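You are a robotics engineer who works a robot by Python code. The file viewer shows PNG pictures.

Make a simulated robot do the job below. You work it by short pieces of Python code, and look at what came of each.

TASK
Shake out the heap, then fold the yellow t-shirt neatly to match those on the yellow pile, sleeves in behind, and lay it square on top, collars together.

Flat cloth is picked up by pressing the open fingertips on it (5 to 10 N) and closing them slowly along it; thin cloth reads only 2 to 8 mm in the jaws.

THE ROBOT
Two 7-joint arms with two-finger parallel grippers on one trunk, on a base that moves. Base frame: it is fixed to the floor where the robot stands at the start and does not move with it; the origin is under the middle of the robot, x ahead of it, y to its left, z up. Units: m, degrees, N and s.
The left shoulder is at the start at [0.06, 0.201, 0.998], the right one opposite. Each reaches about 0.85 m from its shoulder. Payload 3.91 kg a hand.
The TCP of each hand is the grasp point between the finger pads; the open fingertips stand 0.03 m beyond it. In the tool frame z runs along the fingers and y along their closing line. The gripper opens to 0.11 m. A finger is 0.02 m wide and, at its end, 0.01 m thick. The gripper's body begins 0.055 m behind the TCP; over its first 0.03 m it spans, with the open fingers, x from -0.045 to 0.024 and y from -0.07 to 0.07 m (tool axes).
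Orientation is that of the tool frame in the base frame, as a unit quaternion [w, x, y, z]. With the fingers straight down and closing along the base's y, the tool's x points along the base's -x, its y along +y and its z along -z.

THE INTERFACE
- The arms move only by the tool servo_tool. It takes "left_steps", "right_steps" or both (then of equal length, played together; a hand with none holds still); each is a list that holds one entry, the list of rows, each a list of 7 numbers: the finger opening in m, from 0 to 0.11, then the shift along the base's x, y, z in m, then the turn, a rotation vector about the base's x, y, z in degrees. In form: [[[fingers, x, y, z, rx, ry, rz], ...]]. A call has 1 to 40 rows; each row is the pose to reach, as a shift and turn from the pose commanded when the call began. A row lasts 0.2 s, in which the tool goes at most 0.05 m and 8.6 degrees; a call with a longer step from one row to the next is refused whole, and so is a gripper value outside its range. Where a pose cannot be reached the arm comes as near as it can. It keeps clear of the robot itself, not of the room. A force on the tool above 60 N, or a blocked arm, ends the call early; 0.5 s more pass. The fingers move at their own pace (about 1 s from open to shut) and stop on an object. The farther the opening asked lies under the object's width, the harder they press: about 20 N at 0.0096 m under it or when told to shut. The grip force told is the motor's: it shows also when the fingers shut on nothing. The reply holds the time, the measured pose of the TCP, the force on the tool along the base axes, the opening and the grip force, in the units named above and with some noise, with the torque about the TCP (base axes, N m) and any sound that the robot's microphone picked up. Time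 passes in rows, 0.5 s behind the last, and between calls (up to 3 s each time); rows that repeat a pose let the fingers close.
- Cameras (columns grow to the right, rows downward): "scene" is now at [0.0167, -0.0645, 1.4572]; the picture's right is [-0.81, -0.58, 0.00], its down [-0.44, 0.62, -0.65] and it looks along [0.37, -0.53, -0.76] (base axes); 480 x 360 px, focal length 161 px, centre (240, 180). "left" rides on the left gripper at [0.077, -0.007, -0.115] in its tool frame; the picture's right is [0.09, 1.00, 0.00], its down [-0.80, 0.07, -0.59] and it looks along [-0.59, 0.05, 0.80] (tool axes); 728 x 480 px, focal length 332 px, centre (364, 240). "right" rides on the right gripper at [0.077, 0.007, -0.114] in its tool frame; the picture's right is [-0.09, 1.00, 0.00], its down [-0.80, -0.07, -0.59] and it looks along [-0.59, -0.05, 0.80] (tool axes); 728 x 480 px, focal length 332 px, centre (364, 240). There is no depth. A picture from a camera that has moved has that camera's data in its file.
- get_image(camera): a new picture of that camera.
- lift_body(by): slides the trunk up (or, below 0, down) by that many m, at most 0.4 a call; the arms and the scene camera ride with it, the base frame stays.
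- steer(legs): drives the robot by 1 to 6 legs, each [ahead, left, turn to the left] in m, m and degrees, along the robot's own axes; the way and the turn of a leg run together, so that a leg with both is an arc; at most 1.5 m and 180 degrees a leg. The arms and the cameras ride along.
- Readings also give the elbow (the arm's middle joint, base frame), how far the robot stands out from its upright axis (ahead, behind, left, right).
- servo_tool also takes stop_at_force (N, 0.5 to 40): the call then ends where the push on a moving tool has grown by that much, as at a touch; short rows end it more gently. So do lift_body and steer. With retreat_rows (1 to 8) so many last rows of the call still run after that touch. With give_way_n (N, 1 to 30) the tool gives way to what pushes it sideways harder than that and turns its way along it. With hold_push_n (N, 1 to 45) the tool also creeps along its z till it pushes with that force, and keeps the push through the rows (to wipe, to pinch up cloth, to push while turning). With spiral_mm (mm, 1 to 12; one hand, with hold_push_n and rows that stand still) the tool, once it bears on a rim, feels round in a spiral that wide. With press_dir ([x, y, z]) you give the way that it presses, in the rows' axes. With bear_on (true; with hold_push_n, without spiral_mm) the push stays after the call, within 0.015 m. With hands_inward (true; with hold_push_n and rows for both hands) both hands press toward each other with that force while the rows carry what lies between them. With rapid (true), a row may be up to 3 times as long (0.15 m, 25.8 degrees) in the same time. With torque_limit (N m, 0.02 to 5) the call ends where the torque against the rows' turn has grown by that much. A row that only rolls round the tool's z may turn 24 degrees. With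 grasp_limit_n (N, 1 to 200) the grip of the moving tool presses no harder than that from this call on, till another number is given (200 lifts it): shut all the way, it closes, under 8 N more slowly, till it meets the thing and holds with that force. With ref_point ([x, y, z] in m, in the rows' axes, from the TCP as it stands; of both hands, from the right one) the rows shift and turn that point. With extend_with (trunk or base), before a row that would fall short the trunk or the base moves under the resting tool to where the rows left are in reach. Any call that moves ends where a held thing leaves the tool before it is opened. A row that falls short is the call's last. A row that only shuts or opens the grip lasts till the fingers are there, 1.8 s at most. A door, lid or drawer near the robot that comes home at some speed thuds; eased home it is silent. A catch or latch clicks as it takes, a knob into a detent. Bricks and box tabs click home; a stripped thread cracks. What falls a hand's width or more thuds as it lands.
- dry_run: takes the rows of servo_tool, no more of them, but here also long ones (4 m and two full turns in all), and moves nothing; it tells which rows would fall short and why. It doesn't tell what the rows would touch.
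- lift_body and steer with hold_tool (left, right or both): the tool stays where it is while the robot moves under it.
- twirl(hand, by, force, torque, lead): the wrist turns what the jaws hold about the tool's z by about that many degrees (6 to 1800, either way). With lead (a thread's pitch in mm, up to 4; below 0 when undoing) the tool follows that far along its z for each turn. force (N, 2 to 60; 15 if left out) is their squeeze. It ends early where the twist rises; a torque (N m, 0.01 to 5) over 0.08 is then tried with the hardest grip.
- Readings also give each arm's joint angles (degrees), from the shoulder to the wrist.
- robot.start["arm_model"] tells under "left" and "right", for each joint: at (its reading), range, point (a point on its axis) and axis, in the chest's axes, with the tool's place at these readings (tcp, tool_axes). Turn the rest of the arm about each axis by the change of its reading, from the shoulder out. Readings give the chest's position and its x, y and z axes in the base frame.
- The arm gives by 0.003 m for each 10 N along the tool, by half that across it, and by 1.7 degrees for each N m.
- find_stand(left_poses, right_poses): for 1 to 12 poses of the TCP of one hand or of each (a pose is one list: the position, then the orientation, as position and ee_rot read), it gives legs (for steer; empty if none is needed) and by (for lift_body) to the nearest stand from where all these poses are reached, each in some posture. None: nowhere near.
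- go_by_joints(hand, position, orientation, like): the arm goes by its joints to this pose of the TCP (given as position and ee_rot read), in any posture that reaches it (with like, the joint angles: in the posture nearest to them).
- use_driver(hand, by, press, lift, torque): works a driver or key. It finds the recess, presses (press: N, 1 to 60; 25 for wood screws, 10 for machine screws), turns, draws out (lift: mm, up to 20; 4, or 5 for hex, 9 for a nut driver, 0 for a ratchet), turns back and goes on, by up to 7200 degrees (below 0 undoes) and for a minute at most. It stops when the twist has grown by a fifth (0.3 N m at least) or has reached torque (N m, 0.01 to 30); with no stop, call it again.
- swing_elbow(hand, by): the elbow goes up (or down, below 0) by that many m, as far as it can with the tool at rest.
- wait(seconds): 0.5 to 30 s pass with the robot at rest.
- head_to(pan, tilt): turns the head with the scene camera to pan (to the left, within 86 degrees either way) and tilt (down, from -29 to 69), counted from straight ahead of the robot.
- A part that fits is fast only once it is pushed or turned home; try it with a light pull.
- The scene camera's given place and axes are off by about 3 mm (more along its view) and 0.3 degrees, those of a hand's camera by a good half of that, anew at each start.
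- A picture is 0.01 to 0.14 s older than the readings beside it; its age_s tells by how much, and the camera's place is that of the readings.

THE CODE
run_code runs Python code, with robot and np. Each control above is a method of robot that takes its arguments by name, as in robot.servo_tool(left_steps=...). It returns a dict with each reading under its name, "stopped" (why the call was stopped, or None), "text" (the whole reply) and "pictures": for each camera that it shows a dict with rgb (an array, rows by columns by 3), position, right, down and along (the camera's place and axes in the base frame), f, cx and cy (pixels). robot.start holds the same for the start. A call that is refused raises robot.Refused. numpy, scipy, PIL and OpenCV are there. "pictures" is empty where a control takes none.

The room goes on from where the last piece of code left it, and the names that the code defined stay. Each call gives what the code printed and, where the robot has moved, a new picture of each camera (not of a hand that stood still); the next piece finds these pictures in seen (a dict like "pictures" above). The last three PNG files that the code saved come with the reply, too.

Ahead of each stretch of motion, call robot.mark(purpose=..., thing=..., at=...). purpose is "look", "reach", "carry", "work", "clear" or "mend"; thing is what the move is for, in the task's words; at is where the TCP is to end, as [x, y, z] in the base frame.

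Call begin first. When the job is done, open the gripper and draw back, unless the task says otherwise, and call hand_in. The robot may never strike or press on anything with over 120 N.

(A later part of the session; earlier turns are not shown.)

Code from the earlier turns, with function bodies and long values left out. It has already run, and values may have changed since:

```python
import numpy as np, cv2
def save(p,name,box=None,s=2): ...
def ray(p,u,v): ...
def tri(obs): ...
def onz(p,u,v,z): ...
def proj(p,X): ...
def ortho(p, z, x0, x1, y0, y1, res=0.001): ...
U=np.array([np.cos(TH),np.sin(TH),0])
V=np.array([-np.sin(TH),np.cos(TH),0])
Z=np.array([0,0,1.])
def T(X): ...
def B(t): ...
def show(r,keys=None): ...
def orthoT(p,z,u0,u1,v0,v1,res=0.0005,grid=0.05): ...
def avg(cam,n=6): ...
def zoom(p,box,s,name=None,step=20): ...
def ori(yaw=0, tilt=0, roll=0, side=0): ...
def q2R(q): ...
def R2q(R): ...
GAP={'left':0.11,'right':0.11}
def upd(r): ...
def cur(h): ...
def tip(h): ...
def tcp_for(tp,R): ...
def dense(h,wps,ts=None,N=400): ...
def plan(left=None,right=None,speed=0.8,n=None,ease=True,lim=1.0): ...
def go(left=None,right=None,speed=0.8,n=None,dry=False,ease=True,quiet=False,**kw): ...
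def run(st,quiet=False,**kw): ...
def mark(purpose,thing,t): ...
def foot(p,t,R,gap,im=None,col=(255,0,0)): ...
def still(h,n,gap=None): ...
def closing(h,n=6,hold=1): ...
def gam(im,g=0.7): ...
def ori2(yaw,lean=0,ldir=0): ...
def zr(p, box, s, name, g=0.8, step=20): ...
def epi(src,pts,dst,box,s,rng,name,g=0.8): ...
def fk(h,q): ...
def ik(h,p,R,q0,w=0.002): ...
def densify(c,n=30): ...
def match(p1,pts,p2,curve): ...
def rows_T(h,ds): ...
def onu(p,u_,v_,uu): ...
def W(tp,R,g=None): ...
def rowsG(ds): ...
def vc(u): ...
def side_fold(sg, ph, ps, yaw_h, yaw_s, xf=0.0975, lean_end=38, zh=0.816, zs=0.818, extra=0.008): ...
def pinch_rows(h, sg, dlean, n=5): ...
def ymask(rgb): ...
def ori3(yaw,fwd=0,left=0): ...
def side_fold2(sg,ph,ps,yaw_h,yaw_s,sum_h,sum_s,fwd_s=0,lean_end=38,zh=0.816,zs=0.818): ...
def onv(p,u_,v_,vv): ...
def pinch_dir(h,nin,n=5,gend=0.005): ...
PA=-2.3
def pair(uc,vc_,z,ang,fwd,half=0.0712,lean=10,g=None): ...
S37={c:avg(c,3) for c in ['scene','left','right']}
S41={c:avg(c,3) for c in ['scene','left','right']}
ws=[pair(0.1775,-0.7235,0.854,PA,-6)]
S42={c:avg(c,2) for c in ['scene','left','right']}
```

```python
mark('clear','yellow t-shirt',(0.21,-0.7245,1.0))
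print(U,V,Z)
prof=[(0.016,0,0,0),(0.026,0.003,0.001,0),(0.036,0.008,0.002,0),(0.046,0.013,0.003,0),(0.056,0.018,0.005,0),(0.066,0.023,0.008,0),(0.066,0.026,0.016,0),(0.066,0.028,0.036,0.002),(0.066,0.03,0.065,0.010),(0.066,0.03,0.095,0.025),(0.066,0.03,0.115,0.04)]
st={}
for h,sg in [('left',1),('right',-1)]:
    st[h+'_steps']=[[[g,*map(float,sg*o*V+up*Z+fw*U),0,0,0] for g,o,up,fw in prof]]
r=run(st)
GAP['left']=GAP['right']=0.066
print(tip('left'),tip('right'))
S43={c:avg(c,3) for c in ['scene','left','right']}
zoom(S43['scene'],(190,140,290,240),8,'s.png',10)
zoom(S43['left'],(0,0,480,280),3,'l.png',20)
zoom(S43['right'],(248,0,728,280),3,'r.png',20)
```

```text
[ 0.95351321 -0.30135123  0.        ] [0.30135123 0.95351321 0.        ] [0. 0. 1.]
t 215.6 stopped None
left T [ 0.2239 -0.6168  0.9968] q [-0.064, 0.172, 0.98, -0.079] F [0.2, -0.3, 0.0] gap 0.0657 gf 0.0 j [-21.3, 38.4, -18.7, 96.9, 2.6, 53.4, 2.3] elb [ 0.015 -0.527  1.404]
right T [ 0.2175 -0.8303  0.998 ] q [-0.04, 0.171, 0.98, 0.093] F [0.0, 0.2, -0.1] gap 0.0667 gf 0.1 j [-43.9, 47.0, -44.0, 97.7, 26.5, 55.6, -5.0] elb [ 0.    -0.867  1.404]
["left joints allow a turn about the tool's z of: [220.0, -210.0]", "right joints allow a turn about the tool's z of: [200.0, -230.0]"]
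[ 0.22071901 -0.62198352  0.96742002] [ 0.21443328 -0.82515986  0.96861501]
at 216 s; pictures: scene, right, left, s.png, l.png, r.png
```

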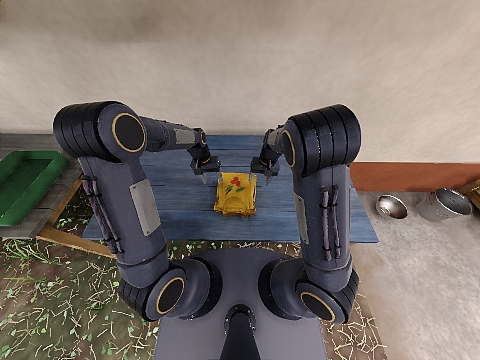

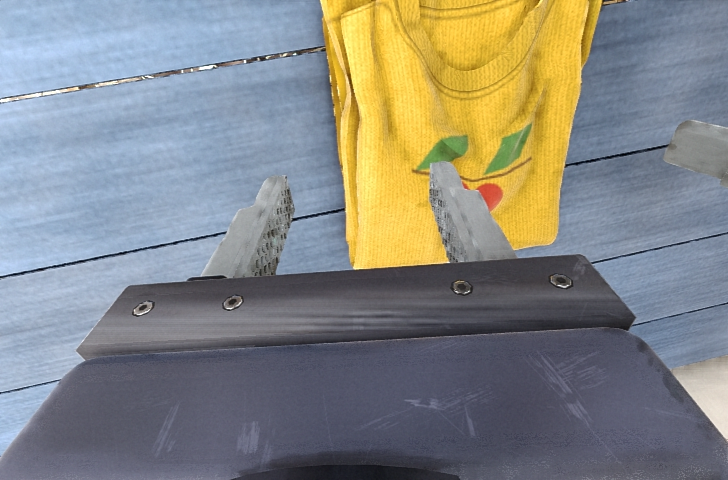

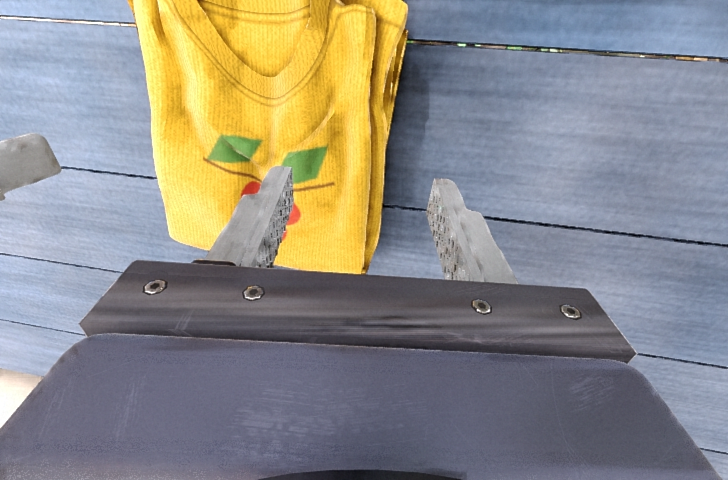

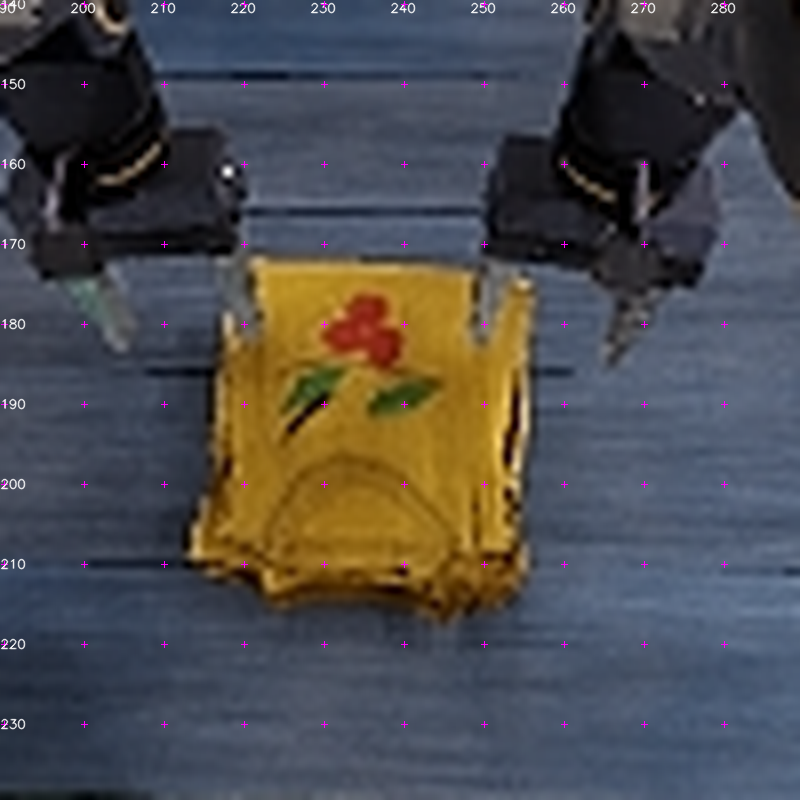

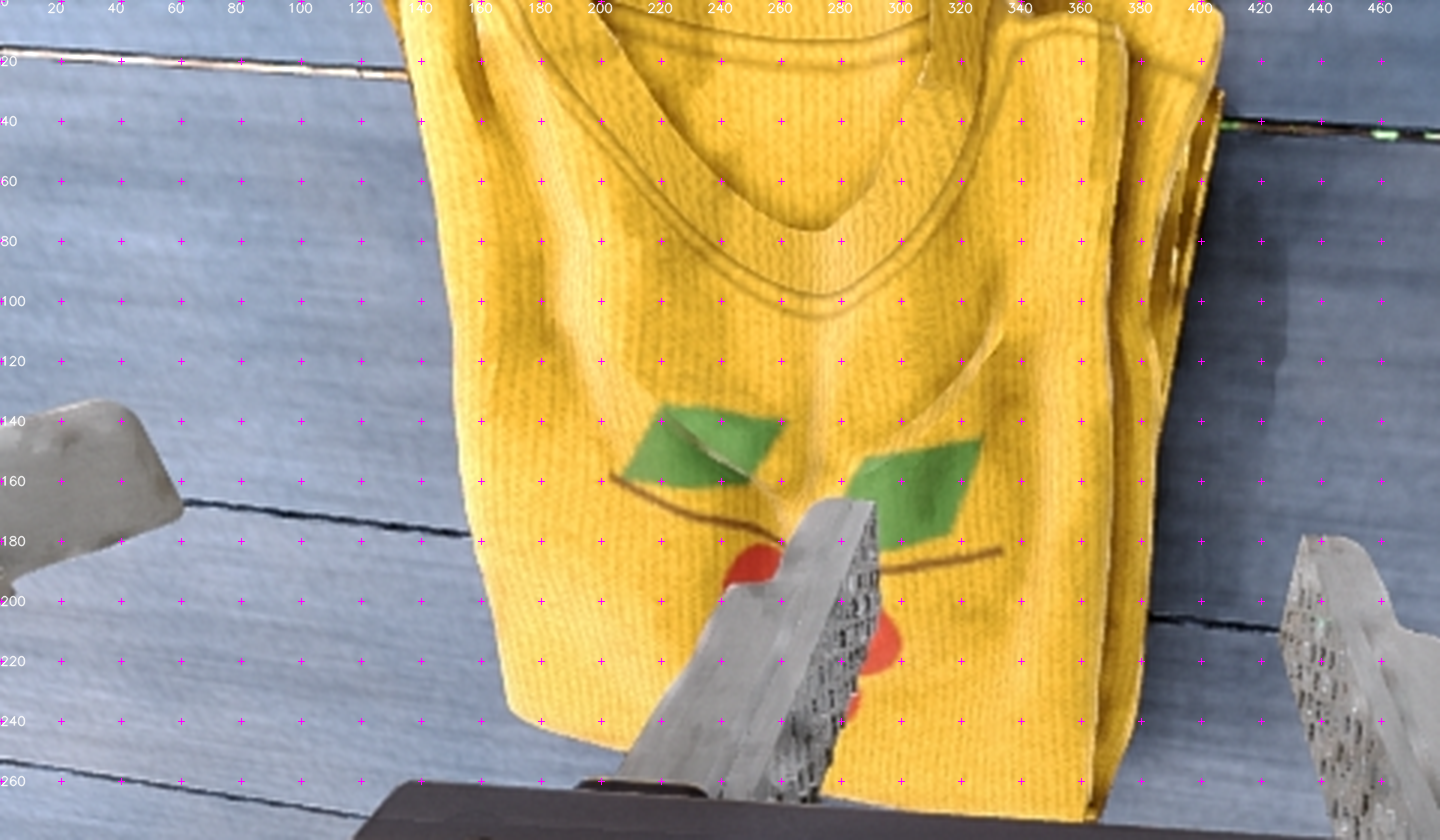

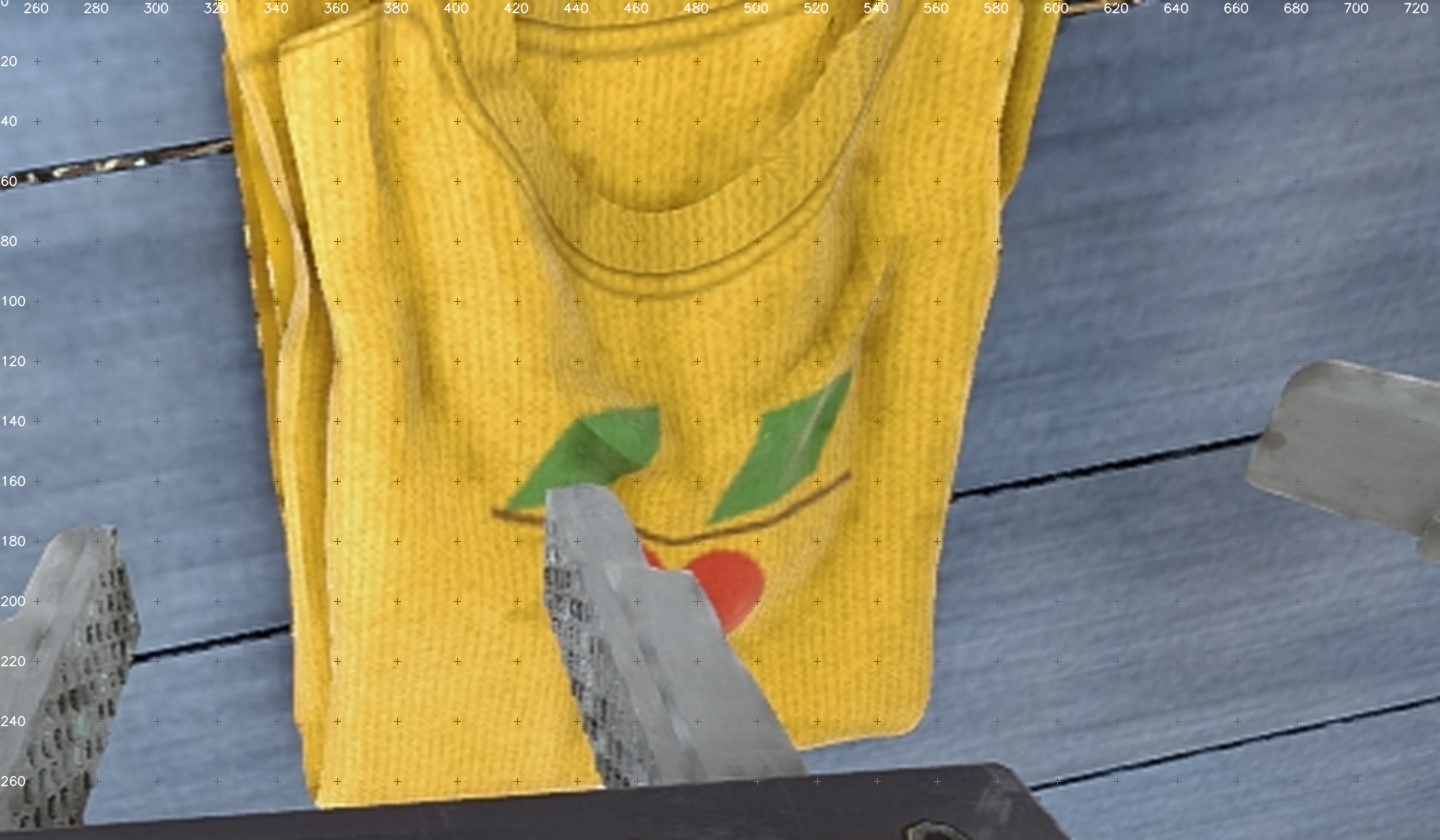

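```python
for nm,a,b in [('far R corner',(170,237),(355,268)),('far L corner',(364,273),(555,242)),('neck front',(271,77),(468,70)),('stem R end',(203,158),(413,171)),('stem L end',(334,183),(531,158)),('leaf R top',(221,134),(441,139)),('leafR inner',(262,140),(468,136)),('leafL outer',(327,146),(531,123)),('leafL in',(286,153),(502,139))]:
    X=tri([(S43['left'],*a),(S43['right'],*b)])
    print(nm,np.round(T(X[0]),4),np.round(X[1],4))
o1=orthoT(S43['left'],0.865,0.08,0.42,-0.88,-0.58,0.0004,0.02)
print(type(o1))
```

```text
far R corner [ 0.3369 -0.8326  0.858 ] [0.0019 0.0019]
far L corner [ 0.3466 -0.6312  0.864 ] [0.0016 0.0016]
neck front [ 0.1832 -0.7172  0.8443] [0.0017 0.0017]
stem R end [ 0.2473 -0.7727  0.8675] [0.001 0.001]
stem L end [ 0.2599 -0.6627  0.8568] [0.0014 0.0014]
leaf R top [ 0.2246 -0.7503  0.8718] [0.0011 0.0011]
leafR inner [ 0.2296 -0.7227  0.8591] [0.001 0.001]
leafL outer [ 0.2287 -0.6682  0.8592] [0.0014 0.0014]
leafL in [ 0.2345 -0.6986  0.8695] [0.0015 0.0015]
<class 'numpy.ndarray'>
at 216 s; pictures: none, as the robot has not moved
```

```python
import cv2
u0,u1,v0,v1,res=0.08,0.42,-0.88,-0.58,0.0005
pile=[(0.121,-0.668),(0.151,-0.627),(0.367,-0.635),(0.357,-0.825),(0.14,-0.821),(0.117,-0.774)]
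def ov(p,z,du=0):
    o=np.ascontiguousarray(orthoT(p,z,u0,u1,v0,v1,res,0.02)).copy()
    pts=np.array([[(v1-v)/res,(u1-u-du)/res] for u,v in pile]).astype(np.int32)
    cv2.polylines(o,[pts],True,(255,0,0),1)
    return o
save(np.hstack([ov(S43['left'],0.86),ov(S43['right'],0.86)]),'o.png',s=1)
save(np.hstack([ov(S37['scene'],0.84,0.008),ov(S43['scene'],0.858,0.008)]),'o2.png',s=1)
```

```text
at 216 s; pictures: o.png, o2.png
```

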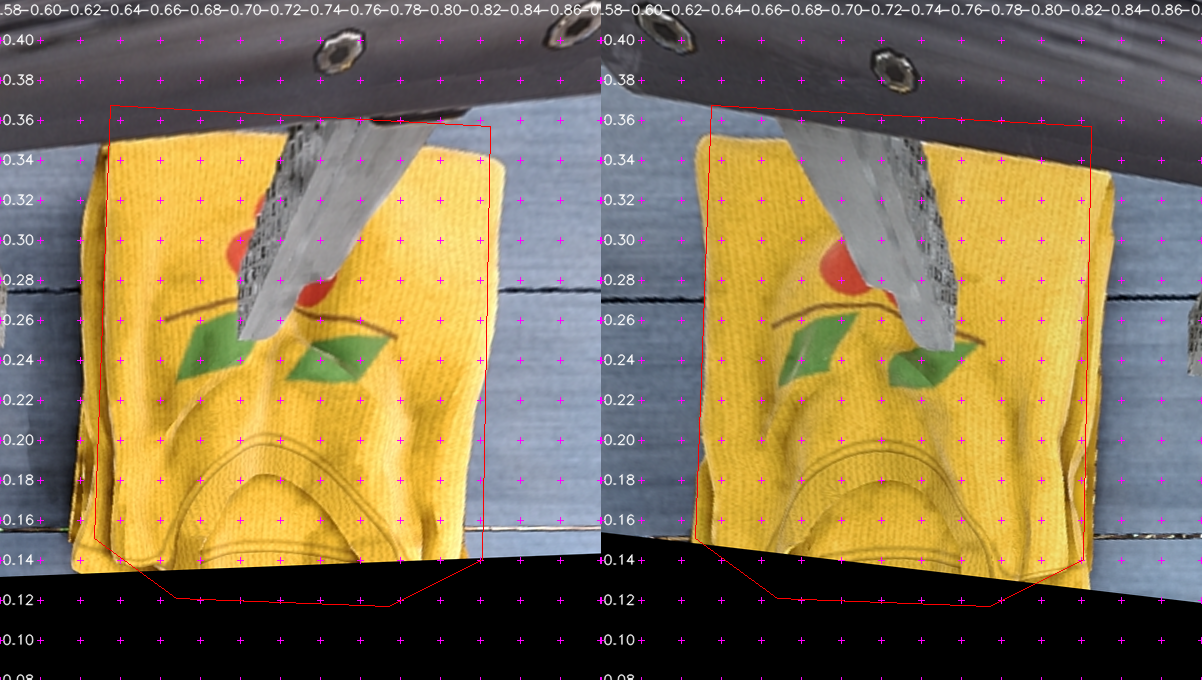

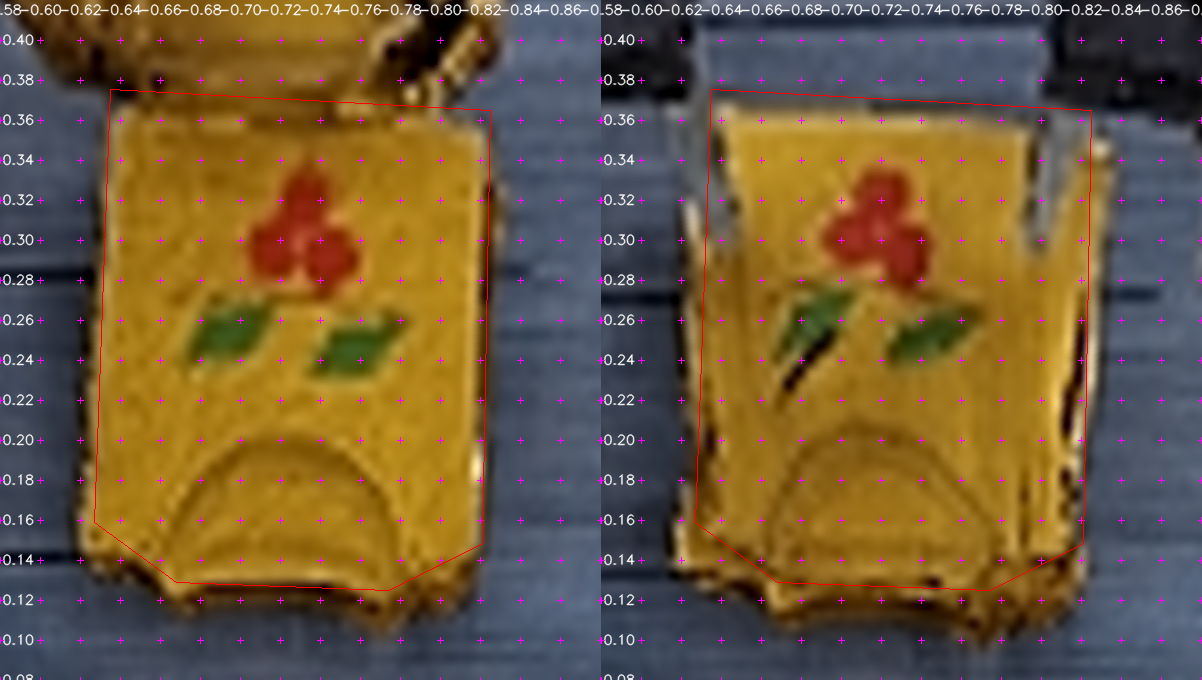

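```python
mark('clear','yellow t-shirt',(0.18,-0.7245,1.04))
ws=[pair(0.18,-0.7235,1.01,PA,-8,half=0.135)]
r=go(left=[a for a,b in ws],right=[b for a,b in ws],n=5)
print(tip('left'),tip('right'))
S44={c:avg(c,3) for c in ['scene','left','right']}
zoom(S44['scene'],(190,140,290,240),8,'s.png',10)
zoom(S44['left'],(60,0,420,280),4,'l.png',20)
zoom(S44['right'],(308,0,668,280),4,'r.png',20)
```

```text
t 217.6 stopped None
left T [ 0.1892 -0.5833  1.04  ] q [-0.08, 0.17, 0.979, -0.077] F [0.1, -0.2, 0.0] gap 0.0657 gf 0.0 j [-21.5, 28.7, -20.4, 101.6, 0.1, 59.7, 1.3] elb [-0.03  -0.501  1.428]
right T [ 0.1789 -0.8633  1.0394] q [-0.059, 0.172, 0.979, 0.096] F [0.1, 0.1, -0.2] gap 0.0667 gf 0.0 j [-47.8, 37.4, -48.7, 103.8, 20.8, 60.4, -4.2] elb [-0.04  -0.899  1.433]
["left joints allow a turn about the tool's z of: [230.0, -220.0]", "right joints allow a turn about the tool's z of: [210.0, -240.0]"]
[ 0.18506084 -0.58849724  1.01073998] [ 0.17464074 -0.85811962  1.01016127]
at 218 s; pictures: scene, right, left, s.png, l.png, r.png
```

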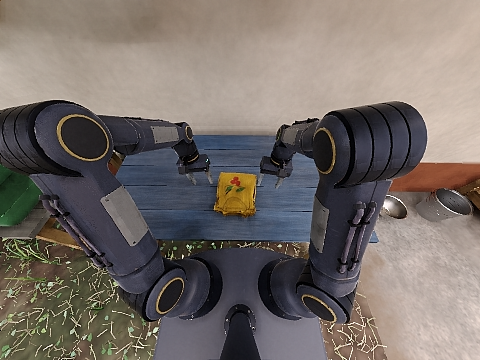

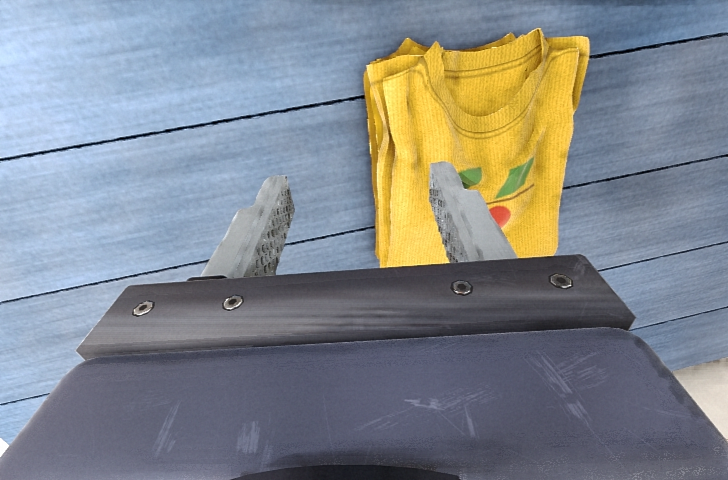

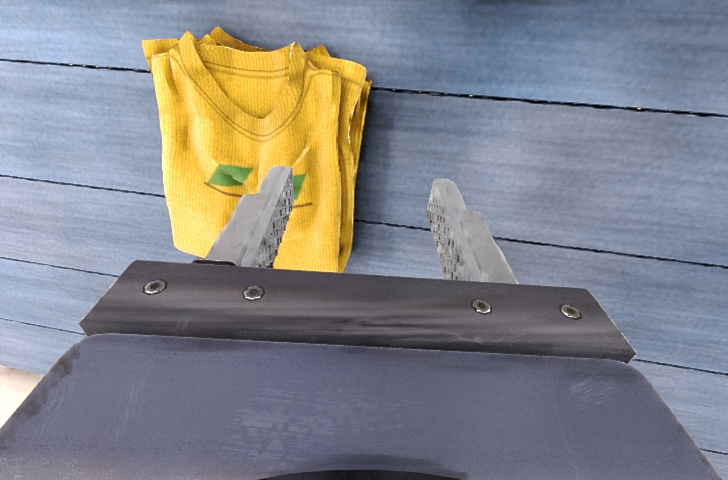

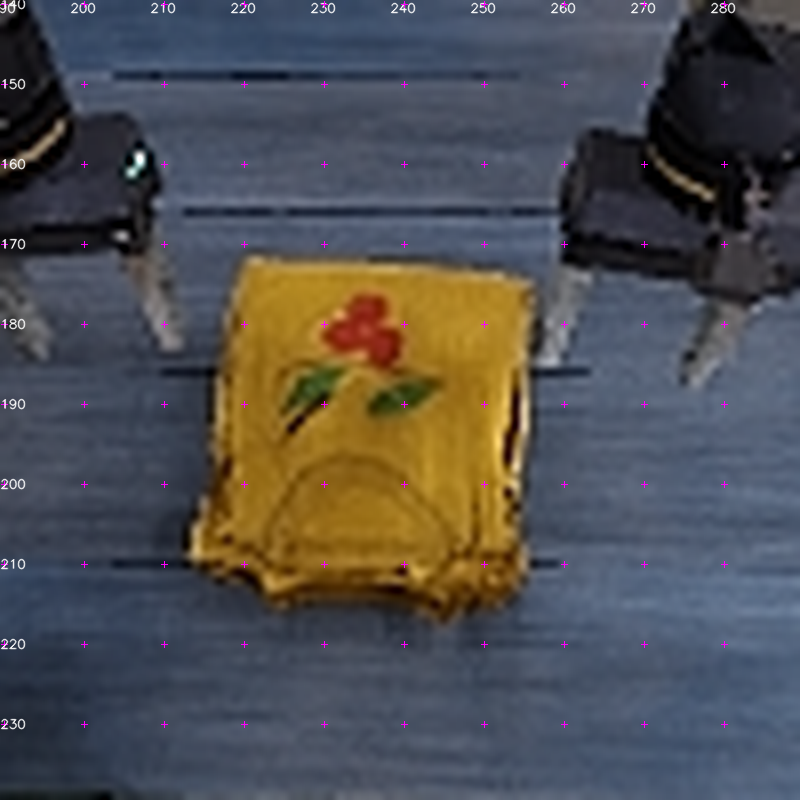

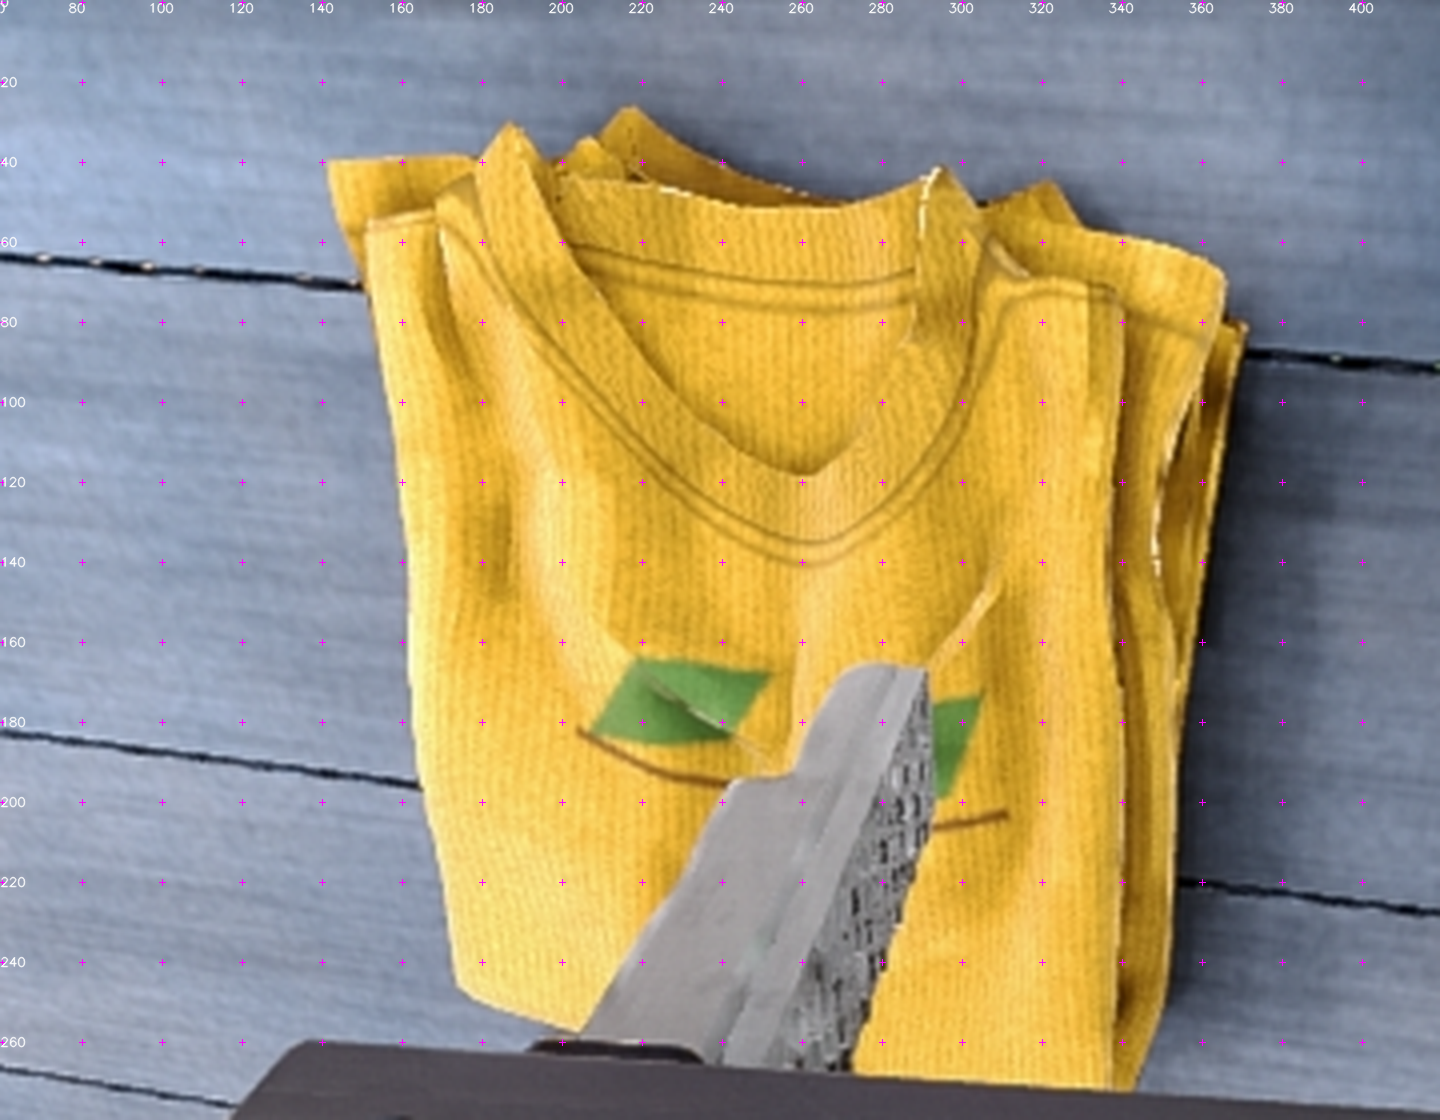

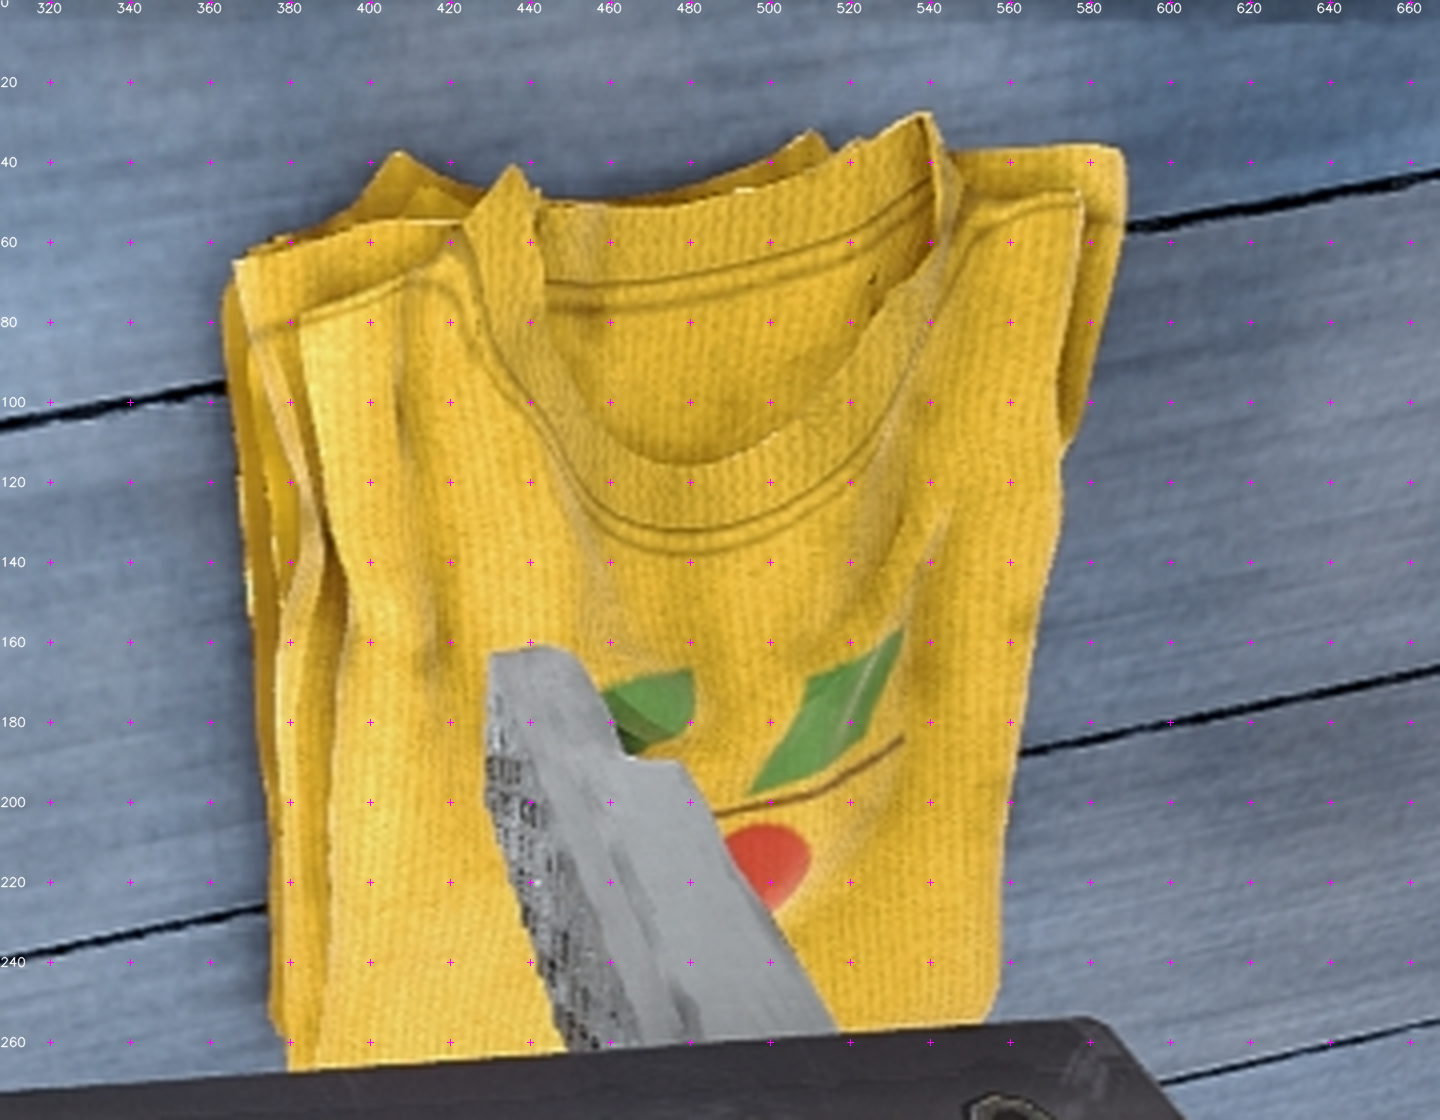

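```python
for nm,a,b in [('collar R',(187,30),(436,41)),('collar L',(295,41),(539,28)),('hem R',(142,40),(366,65)),('hem L',(365,68),(587,38)),('shoulder R',(152,55),(383,79)),('shoulder L',(339,72),(578,48)),('pile low colR',(217,26),(407,38)),('pile low colL',(322,45),(510,33)),('pile top colR',(206,34),(415,46)),('neck front',(261,118),(482,115))]:
    X=tri([(S44['left'],*a),(S44['right'],*b)])
    print(nm,np.round(T(X[0]),4),np.round(X[1],4))
save(np.hstack([ov(S44['left'],0.855),ov(S44['right'],0.855),ov(S44['scene'],0.858,0.008)]),'o.png',s=1)
```

```text
collar R [ 0.1151 -0.7669  0.8634] [0.0015 0.0015]
collar L [ 0.1176 -0.6746  0.8586] [0.0016 0.0016]
hem R [ 0.1244 -0.8236  0.8482] [0.0016 0.0016]
hem L [ 0.1326 -0.6174  0.8453] [0.0028 0.0028]
shoulder R [ 0.1363 -0.8116  0.8546] [0.001 0.001]
shoulder L [ 0.1377 -0.6367  0.8601] [0.0017 0.0017]
pile low colR [ 0.1078 -0.7739  0.804 ] [0.0015 0.0015]
pile low colL [ 0.1176 -0.6679  0.8018] [0.0019 0.0019]
pile top colR [ 0.1158 -0.7732  0.826 ] [0.0015 0.0015]
neck front [ 0.183  -0.7163  0.8445] [0.0018 0.0018]
at 218 s; pictures: o.png
```

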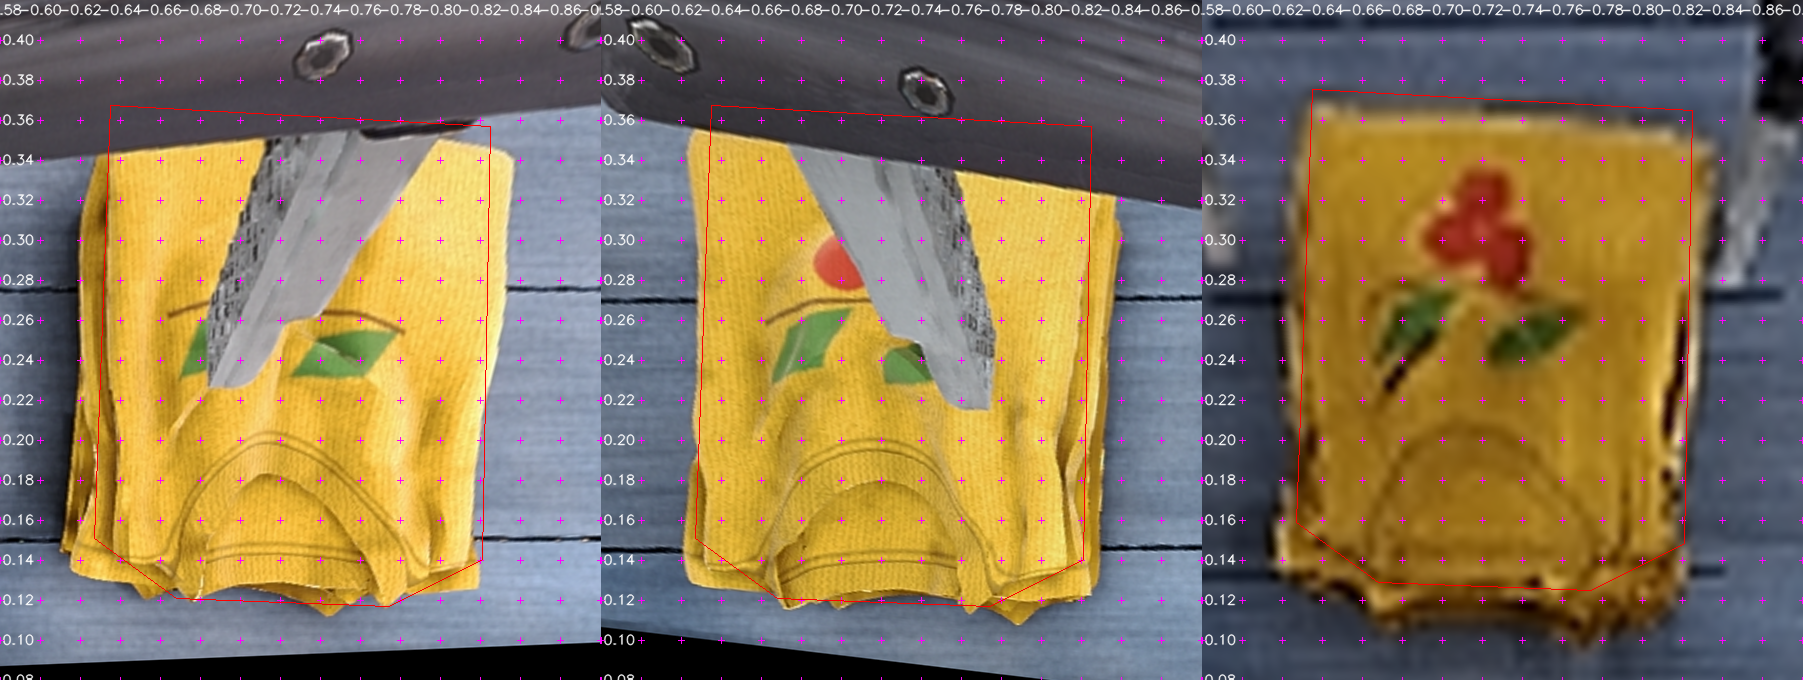

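Request:
hand_in()

```text
Handed in.
```

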